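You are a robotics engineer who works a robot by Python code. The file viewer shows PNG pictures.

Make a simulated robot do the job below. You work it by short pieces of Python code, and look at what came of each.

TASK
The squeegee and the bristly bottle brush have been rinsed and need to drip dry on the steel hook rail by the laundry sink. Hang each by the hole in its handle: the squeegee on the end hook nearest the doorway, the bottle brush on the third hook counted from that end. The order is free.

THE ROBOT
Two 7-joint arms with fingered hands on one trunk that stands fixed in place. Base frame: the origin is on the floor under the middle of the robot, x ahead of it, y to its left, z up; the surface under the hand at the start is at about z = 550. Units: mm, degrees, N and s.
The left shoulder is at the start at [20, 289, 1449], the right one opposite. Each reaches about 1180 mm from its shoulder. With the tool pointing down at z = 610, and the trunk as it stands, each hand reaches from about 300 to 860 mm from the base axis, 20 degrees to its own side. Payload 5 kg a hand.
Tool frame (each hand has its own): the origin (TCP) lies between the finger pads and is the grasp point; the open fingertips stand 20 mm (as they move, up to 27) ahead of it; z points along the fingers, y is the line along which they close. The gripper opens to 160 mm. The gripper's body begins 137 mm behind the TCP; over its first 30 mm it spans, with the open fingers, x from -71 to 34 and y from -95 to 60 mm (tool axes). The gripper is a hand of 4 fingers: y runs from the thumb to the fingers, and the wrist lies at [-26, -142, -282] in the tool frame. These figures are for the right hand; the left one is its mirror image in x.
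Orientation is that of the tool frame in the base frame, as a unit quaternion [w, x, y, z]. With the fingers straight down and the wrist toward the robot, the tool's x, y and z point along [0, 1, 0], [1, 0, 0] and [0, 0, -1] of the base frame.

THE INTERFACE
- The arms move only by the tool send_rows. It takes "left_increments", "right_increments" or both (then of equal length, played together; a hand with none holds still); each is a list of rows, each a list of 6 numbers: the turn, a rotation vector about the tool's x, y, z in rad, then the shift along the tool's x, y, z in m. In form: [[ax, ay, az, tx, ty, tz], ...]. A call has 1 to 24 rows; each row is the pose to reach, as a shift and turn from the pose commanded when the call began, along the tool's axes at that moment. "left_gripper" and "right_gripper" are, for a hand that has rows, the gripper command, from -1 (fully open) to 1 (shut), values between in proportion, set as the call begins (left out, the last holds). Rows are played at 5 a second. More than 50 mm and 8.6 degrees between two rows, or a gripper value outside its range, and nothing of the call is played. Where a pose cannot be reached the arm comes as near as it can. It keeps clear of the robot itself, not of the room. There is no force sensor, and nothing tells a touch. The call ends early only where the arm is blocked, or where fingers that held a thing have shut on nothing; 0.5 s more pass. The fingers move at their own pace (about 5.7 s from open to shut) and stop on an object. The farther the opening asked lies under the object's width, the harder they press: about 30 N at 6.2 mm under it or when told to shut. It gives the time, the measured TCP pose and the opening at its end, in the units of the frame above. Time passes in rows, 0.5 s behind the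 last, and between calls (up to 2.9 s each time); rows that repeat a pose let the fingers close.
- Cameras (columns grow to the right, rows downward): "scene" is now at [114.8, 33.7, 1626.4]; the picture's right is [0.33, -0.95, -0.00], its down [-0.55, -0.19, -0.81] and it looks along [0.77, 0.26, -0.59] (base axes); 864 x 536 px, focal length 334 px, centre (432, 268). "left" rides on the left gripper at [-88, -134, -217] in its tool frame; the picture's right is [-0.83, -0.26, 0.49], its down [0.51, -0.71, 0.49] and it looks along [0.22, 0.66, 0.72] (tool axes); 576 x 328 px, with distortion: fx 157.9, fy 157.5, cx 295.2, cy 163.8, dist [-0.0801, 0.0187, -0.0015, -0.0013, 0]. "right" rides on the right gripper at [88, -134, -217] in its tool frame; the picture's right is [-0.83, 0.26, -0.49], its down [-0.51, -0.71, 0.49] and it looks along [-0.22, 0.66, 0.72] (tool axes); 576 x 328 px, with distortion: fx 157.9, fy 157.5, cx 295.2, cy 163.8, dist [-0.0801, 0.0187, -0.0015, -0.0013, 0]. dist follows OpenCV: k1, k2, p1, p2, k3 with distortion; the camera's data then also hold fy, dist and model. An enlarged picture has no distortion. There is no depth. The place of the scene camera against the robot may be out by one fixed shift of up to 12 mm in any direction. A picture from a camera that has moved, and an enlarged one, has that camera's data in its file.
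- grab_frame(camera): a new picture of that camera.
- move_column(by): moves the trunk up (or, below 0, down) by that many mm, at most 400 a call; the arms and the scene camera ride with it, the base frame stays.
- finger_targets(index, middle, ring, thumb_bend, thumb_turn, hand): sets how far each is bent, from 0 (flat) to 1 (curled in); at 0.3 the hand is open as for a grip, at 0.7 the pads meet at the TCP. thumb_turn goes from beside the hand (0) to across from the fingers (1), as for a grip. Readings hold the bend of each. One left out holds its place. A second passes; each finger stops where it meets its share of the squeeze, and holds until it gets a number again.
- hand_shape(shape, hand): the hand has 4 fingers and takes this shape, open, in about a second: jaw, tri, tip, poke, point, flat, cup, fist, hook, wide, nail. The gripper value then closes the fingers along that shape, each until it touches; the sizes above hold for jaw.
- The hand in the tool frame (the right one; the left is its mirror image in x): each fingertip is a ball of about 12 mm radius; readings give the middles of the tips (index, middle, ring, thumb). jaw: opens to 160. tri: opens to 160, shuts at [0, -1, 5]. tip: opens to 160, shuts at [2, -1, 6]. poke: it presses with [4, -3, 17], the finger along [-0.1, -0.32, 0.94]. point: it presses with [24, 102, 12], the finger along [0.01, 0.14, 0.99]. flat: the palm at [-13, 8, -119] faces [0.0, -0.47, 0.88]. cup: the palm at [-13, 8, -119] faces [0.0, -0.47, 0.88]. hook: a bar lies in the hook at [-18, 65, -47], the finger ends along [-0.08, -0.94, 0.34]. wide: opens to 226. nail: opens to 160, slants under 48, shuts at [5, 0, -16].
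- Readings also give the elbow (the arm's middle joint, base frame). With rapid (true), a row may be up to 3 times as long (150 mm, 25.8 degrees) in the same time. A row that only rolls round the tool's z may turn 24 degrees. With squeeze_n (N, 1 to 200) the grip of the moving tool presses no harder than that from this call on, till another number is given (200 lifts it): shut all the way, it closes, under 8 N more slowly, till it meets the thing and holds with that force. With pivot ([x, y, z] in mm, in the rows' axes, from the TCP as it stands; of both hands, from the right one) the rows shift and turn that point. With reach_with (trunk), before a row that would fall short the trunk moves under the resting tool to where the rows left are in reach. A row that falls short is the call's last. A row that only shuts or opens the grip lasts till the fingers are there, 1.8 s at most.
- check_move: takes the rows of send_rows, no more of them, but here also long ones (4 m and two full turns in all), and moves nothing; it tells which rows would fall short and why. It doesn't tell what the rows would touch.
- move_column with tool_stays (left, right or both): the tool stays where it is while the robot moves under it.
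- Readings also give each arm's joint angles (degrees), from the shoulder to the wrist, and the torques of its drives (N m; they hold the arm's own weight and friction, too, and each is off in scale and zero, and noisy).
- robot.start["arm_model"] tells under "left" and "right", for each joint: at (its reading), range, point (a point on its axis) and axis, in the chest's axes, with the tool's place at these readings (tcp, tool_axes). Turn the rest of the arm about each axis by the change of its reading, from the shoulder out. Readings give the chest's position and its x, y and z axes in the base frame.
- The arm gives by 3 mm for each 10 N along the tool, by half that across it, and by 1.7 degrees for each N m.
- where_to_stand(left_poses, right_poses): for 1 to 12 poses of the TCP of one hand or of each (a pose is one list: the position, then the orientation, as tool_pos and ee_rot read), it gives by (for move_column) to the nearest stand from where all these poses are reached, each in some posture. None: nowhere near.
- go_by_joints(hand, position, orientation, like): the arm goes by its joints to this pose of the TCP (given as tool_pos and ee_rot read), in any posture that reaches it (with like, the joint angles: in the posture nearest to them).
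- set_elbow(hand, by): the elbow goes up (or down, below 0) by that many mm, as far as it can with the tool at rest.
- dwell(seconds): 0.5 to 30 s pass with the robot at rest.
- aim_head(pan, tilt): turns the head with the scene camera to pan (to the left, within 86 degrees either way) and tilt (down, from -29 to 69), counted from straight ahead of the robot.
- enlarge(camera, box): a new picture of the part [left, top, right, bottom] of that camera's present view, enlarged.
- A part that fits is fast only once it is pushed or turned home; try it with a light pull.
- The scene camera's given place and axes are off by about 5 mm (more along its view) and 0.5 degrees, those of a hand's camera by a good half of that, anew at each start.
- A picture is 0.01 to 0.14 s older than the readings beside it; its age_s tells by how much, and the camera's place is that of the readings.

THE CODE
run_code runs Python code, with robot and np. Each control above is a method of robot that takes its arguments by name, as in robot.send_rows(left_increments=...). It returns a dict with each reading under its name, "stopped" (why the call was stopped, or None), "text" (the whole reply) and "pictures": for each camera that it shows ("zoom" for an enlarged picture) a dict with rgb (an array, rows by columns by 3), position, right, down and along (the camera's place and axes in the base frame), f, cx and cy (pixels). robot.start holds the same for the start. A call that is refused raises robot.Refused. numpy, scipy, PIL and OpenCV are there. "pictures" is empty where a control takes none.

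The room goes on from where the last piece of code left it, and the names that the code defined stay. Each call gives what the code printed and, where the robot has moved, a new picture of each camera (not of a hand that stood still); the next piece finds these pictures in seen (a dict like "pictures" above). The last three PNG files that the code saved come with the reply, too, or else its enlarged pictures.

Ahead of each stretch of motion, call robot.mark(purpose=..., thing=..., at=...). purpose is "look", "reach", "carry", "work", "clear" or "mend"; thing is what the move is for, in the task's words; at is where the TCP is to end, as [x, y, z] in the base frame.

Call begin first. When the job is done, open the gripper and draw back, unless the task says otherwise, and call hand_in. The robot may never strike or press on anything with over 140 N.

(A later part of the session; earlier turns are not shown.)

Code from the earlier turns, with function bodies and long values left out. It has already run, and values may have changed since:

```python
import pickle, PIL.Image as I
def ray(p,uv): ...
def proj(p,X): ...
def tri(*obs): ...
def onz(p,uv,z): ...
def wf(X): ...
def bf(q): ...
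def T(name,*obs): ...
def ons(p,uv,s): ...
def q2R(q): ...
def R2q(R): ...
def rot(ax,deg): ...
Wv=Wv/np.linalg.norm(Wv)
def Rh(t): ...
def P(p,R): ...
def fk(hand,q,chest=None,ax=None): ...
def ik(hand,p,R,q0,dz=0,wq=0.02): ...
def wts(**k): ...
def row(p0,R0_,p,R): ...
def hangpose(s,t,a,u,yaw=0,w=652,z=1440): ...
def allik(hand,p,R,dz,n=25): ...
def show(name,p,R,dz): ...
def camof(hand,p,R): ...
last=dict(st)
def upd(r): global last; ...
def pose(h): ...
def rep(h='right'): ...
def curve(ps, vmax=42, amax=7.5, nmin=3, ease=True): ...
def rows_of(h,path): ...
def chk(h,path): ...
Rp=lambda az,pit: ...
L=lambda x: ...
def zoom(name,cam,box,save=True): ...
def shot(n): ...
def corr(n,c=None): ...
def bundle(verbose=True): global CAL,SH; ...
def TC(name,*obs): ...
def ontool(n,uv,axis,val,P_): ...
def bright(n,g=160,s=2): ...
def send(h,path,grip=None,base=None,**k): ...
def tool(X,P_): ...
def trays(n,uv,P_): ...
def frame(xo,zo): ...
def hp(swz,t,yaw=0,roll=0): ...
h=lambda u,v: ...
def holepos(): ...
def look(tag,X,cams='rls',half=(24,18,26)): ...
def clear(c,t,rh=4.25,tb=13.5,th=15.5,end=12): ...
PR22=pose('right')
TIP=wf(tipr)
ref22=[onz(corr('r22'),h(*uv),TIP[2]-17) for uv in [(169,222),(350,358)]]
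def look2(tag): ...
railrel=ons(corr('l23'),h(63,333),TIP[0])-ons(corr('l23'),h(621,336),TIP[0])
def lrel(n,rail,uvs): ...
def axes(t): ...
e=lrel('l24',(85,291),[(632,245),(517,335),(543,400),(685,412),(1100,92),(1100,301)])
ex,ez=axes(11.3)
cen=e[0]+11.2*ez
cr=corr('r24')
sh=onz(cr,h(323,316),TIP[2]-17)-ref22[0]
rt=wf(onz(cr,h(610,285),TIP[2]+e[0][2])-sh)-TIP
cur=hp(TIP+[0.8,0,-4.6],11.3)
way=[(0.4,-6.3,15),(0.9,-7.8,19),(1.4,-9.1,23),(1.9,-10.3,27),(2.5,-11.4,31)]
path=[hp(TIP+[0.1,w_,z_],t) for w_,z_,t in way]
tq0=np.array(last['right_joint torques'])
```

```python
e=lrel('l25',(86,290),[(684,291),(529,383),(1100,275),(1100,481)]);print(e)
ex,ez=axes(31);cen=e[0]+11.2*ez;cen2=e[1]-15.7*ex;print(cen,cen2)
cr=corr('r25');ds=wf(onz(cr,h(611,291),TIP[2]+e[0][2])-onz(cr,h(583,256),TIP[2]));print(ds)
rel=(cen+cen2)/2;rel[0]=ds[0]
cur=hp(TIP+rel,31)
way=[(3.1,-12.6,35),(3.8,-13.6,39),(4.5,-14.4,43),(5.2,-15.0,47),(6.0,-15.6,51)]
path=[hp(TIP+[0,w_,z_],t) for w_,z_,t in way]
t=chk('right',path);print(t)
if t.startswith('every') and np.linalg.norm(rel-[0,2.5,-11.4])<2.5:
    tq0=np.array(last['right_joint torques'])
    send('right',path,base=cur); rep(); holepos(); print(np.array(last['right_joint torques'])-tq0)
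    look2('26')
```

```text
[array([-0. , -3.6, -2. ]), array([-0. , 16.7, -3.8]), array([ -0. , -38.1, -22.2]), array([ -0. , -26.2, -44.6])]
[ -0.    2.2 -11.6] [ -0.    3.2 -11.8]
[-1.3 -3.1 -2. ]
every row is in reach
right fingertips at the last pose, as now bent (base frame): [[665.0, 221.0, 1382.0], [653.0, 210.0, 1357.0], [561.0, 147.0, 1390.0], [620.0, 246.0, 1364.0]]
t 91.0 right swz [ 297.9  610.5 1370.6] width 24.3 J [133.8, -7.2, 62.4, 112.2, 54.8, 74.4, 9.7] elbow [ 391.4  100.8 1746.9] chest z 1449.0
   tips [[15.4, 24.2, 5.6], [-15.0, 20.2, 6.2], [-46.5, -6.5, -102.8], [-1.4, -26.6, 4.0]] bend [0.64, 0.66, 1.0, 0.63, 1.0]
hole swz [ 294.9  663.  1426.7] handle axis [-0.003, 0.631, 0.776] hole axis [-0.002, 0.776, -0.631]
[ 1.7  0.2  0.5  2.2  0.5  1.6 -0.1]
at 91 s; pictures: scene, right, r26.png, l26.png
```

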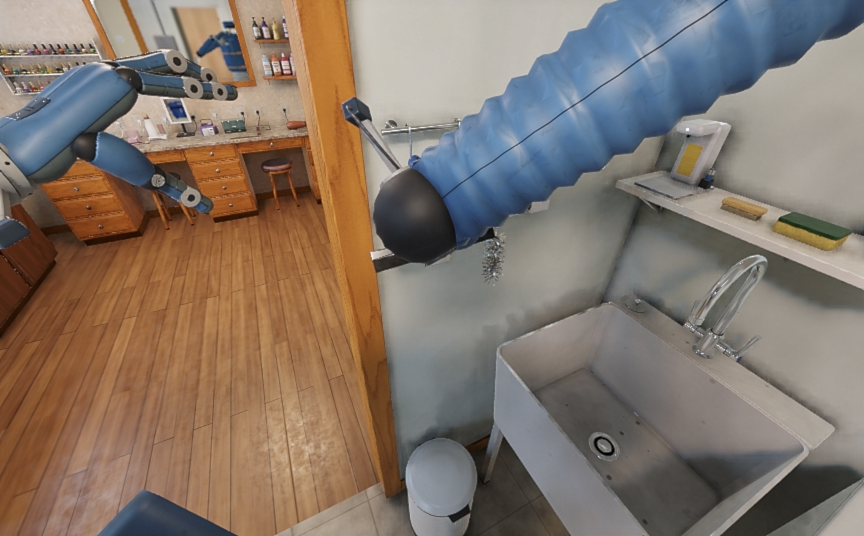

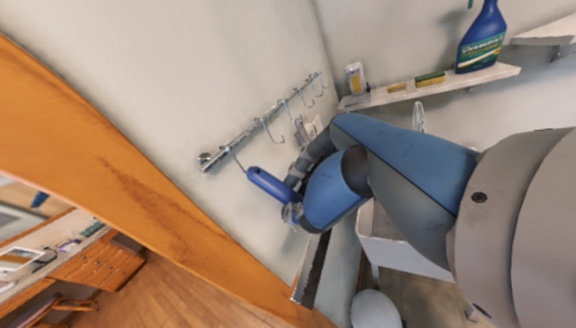

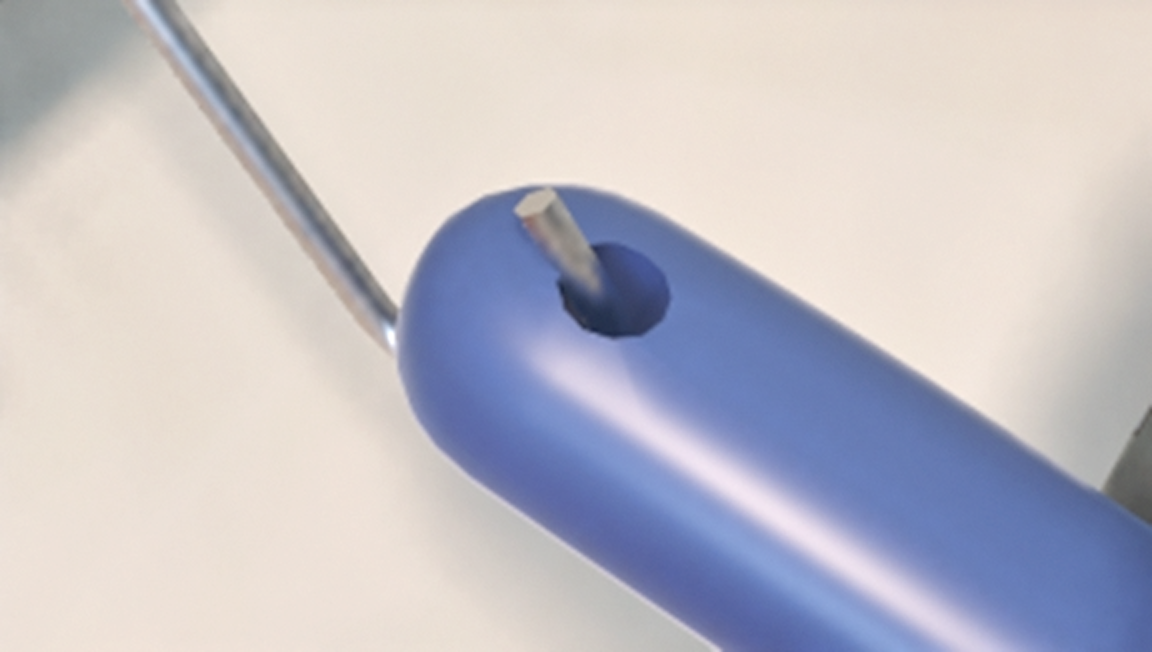

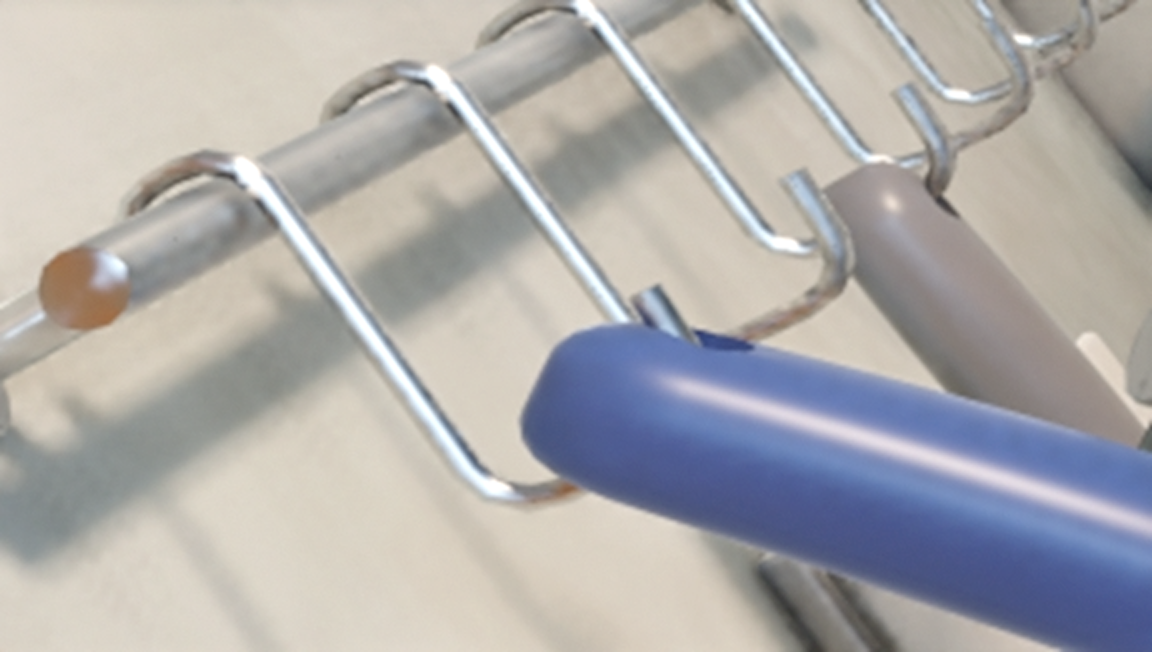

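```python
e=lrel('l26',(85,288),[(716,339),(535,387),(646,291)]);print(e)
ex,ez=axes(51);cen=e[0]+11.2*ez;cen2=e[1]-15.7*ex;print(cen,cen2)
cr=corr('r26')
def onw(c,uv,w):
    o,d=ray(c,uv); return wf(o+d*(w-o@Wv)/(d@Wv))
ds=onw(cr,h(614,290),TIP[1]+e[0][1])-onw(cr,h(535,203),TIP[1]);ds2=wf(onz(cr,h(614,290),TIP[2]+e[0][2])-onz(cr,h(535,203),TIP[2]));print(ds,ds2)
rel=(cen+cen2)/2;rel[0]=(ds[0]+ds2[0])/2
cur=hp(TIP+rel,51)
way=[(6.9,-16.3,55),(7.9,-17.0,60),(9.1,-17.6,65),(10.4,-18.1,70),(11.7,-18.6,75),(12.9,-19.2,80),(13.7,-19.9,84),(14.0,-20.4,86.5)]
path=[hp(TIP+[0,w_,z_],t) for w_,z_,t in way]
t=chk('right',path);print(t)
if t.startswith('every') and np.linalg.norm(rel-[0,6,-15.6])<2.5:
    tq0=np.array(last['right_joint torques'])
    send('right',path,base=cur); rep(); holepos(); print(np.array(last['right_joint torques'])-tq0)
    look2('27')
```

```text
[array([-0. , -3.2, -9.6]), array([ 0. , 16.4, -4.9]), array([-0. , -0.2, -0.1])]
[ -0.    5.5 -16.7] [  0.    6.6 -17.1]
[-0.6 -3.2 -9.2] [-0.1 -2.5 -9.6]
every row is in reach
right fingertips at the last pose, as now bent (base frame): [[693.0, 251.0, 1364.0], [693.0, 251.0, 1334.0], [602.0, 189.0, 1298.0], [657.0, 284.0, 1341.0]]
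t 93.2 right swz [ 299.3  658.8 1345.8] width 24.5 J [112.7, -16.0, 51.7, 104.1, 17.4, 98.7, 40.7] elbow [ 396.8  193.  1594.1] chest z 1447.8
   tips [[13.6, 25.2, 6.4], [-15.0, 20.2, 6.2], [-46.5, -6.5, -102.8], [0.0, -27.2, 3.5]] bend [0.64, 0.67, 1.0, 0.63, 1.0]
hole swz [ 296.4  669.2 1422. ] handle axis [-0.002, 0.066, 0.998] hole axis [0.001, 0.998, -0.066]
[ 1.9 -6.9 -0.4  5.1  0.8  0.7 -0.2]
at 93 s; pictures: scene, right, r27.png, l27.png
```

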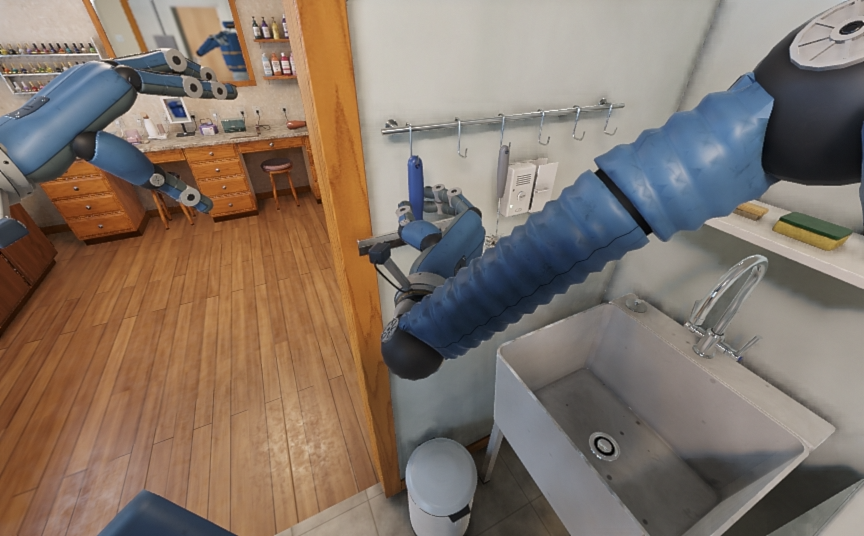

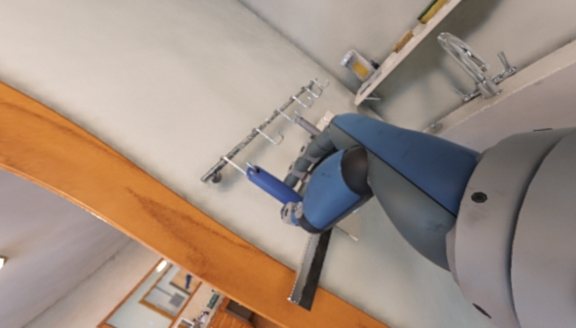

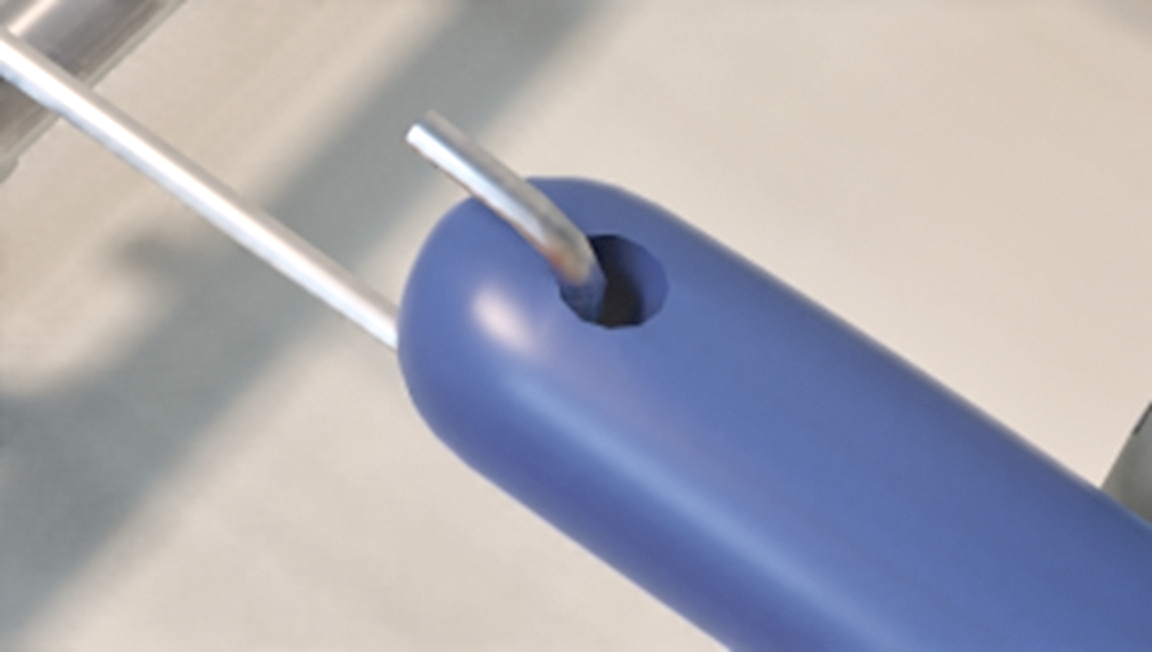

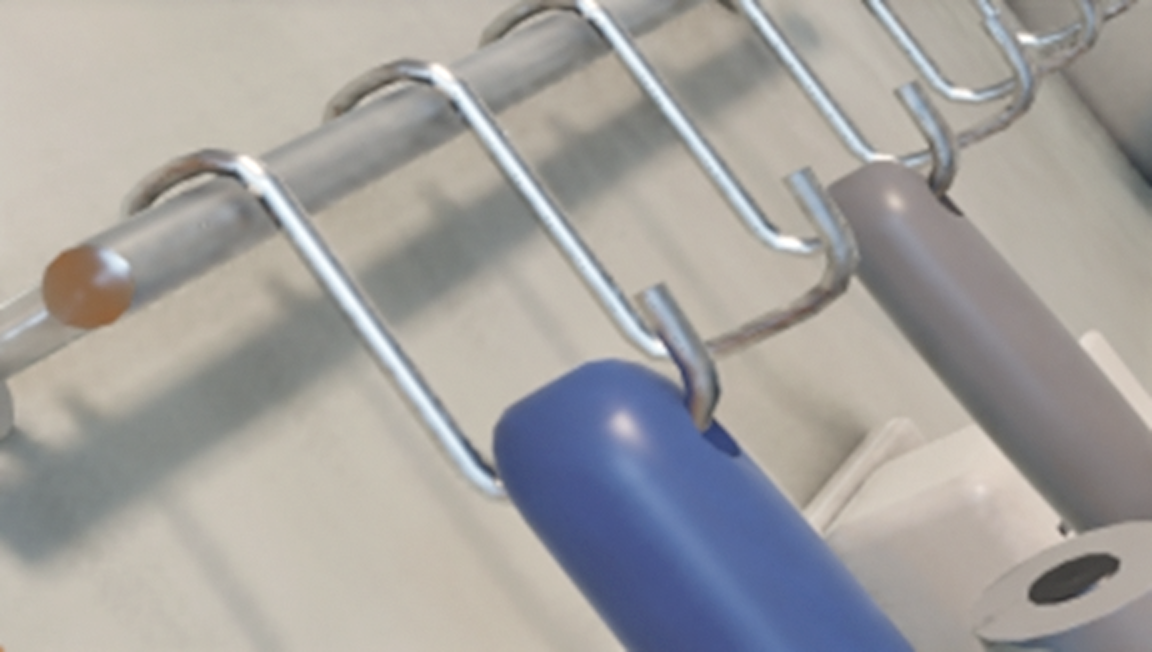

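```python
b=pose('right')
end=(bf([450,490,1310]),b[1])
path=[b]*5+curve([b,(b[0]-b[1][:,2]*60,b[1]),(b[0]-b[1][:,2]*125+bf([20,0,0]),b[1]),end],vmax=28)
t=chk('right',path);print(len(path),t)
if t.startswith('every'):
    robot.mark(purpose='clear',thing='squeegee',at=L(end[0]))
    send('right',path,grip=1-75/80); rep()
    zoom('s28','scene',[345,95,585,295]);zoom('s28h','scene',[390,125,530,185]);zoom('l28','left',[365,120,485,235]);
```

```text
17 every row is in reach
right fingertips at the last pose, as now bent (base frame): [[685.0, 24.0, 1329.0], [685.0, 25.0, 1299.0], [594.0, -38.0, 1262.0], [649.0, 57.0, 1307.0]]
t 98.3 right swz [ 447.3  491.  1309.9] width 75.5 J [115.5, 0.6, 34.4, 127.1, 3.0, 105.8, 53.6] elbow [ 503.4  110.2 1615.7] chest z 1448.9
   tips [[15.2, 49.0, 6.2], [-15.9, 49.7, 5.7], [-45.4, -11.1, -86.8], [-0.4, -51.6, 5.3]] bend [0.52, 0.51, 0.95, 0.51, 1.0]
at 98 s; pictures: scene, right, s28.png, s28h.png, l28.png
```

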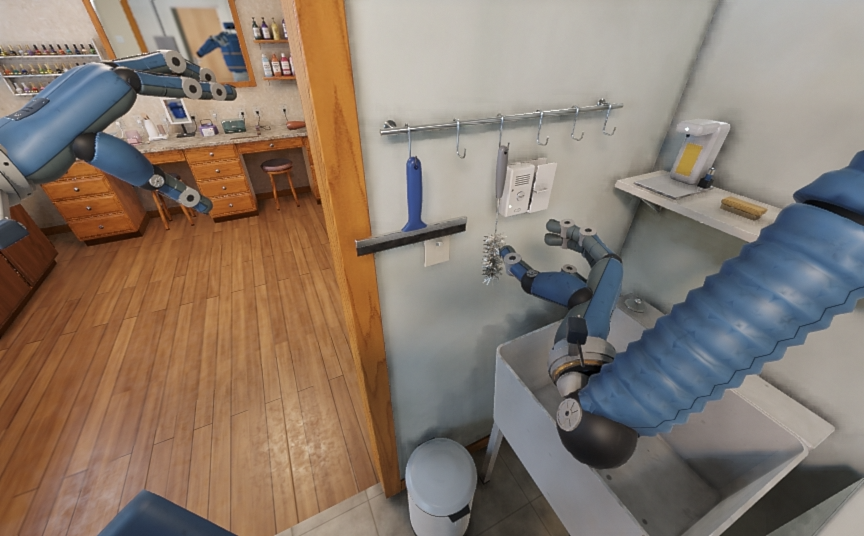

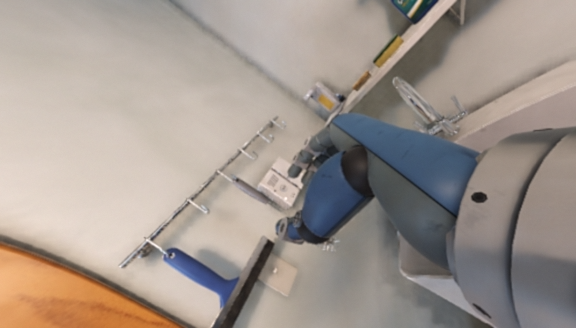

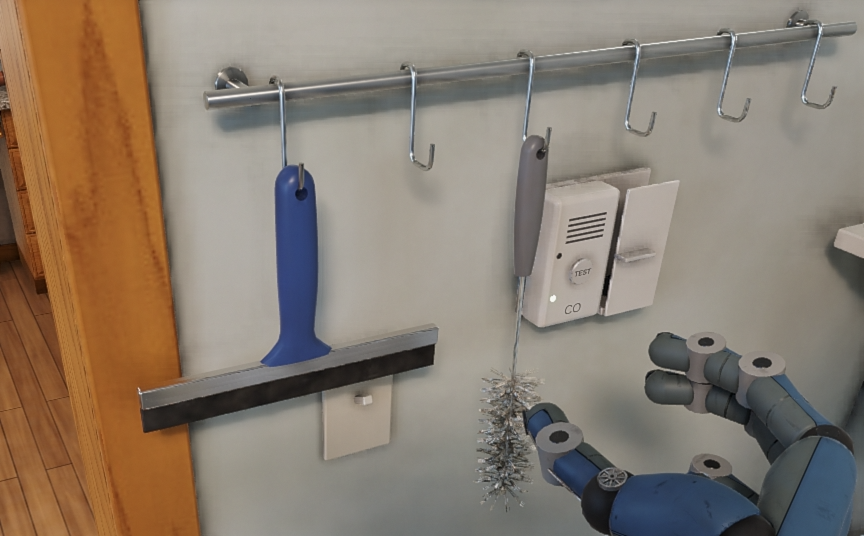

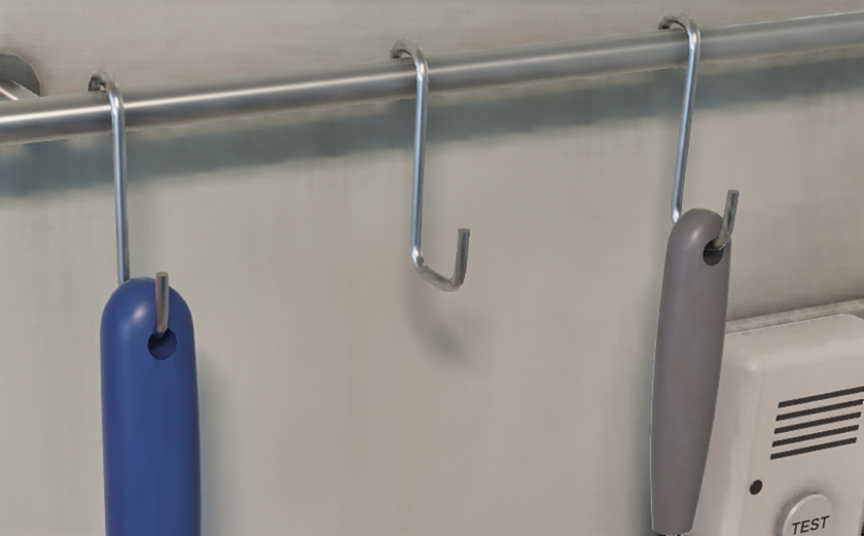

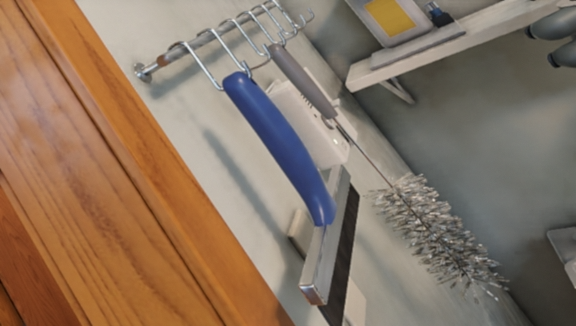

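Request:
hand_in()

```text
Handed in.
```

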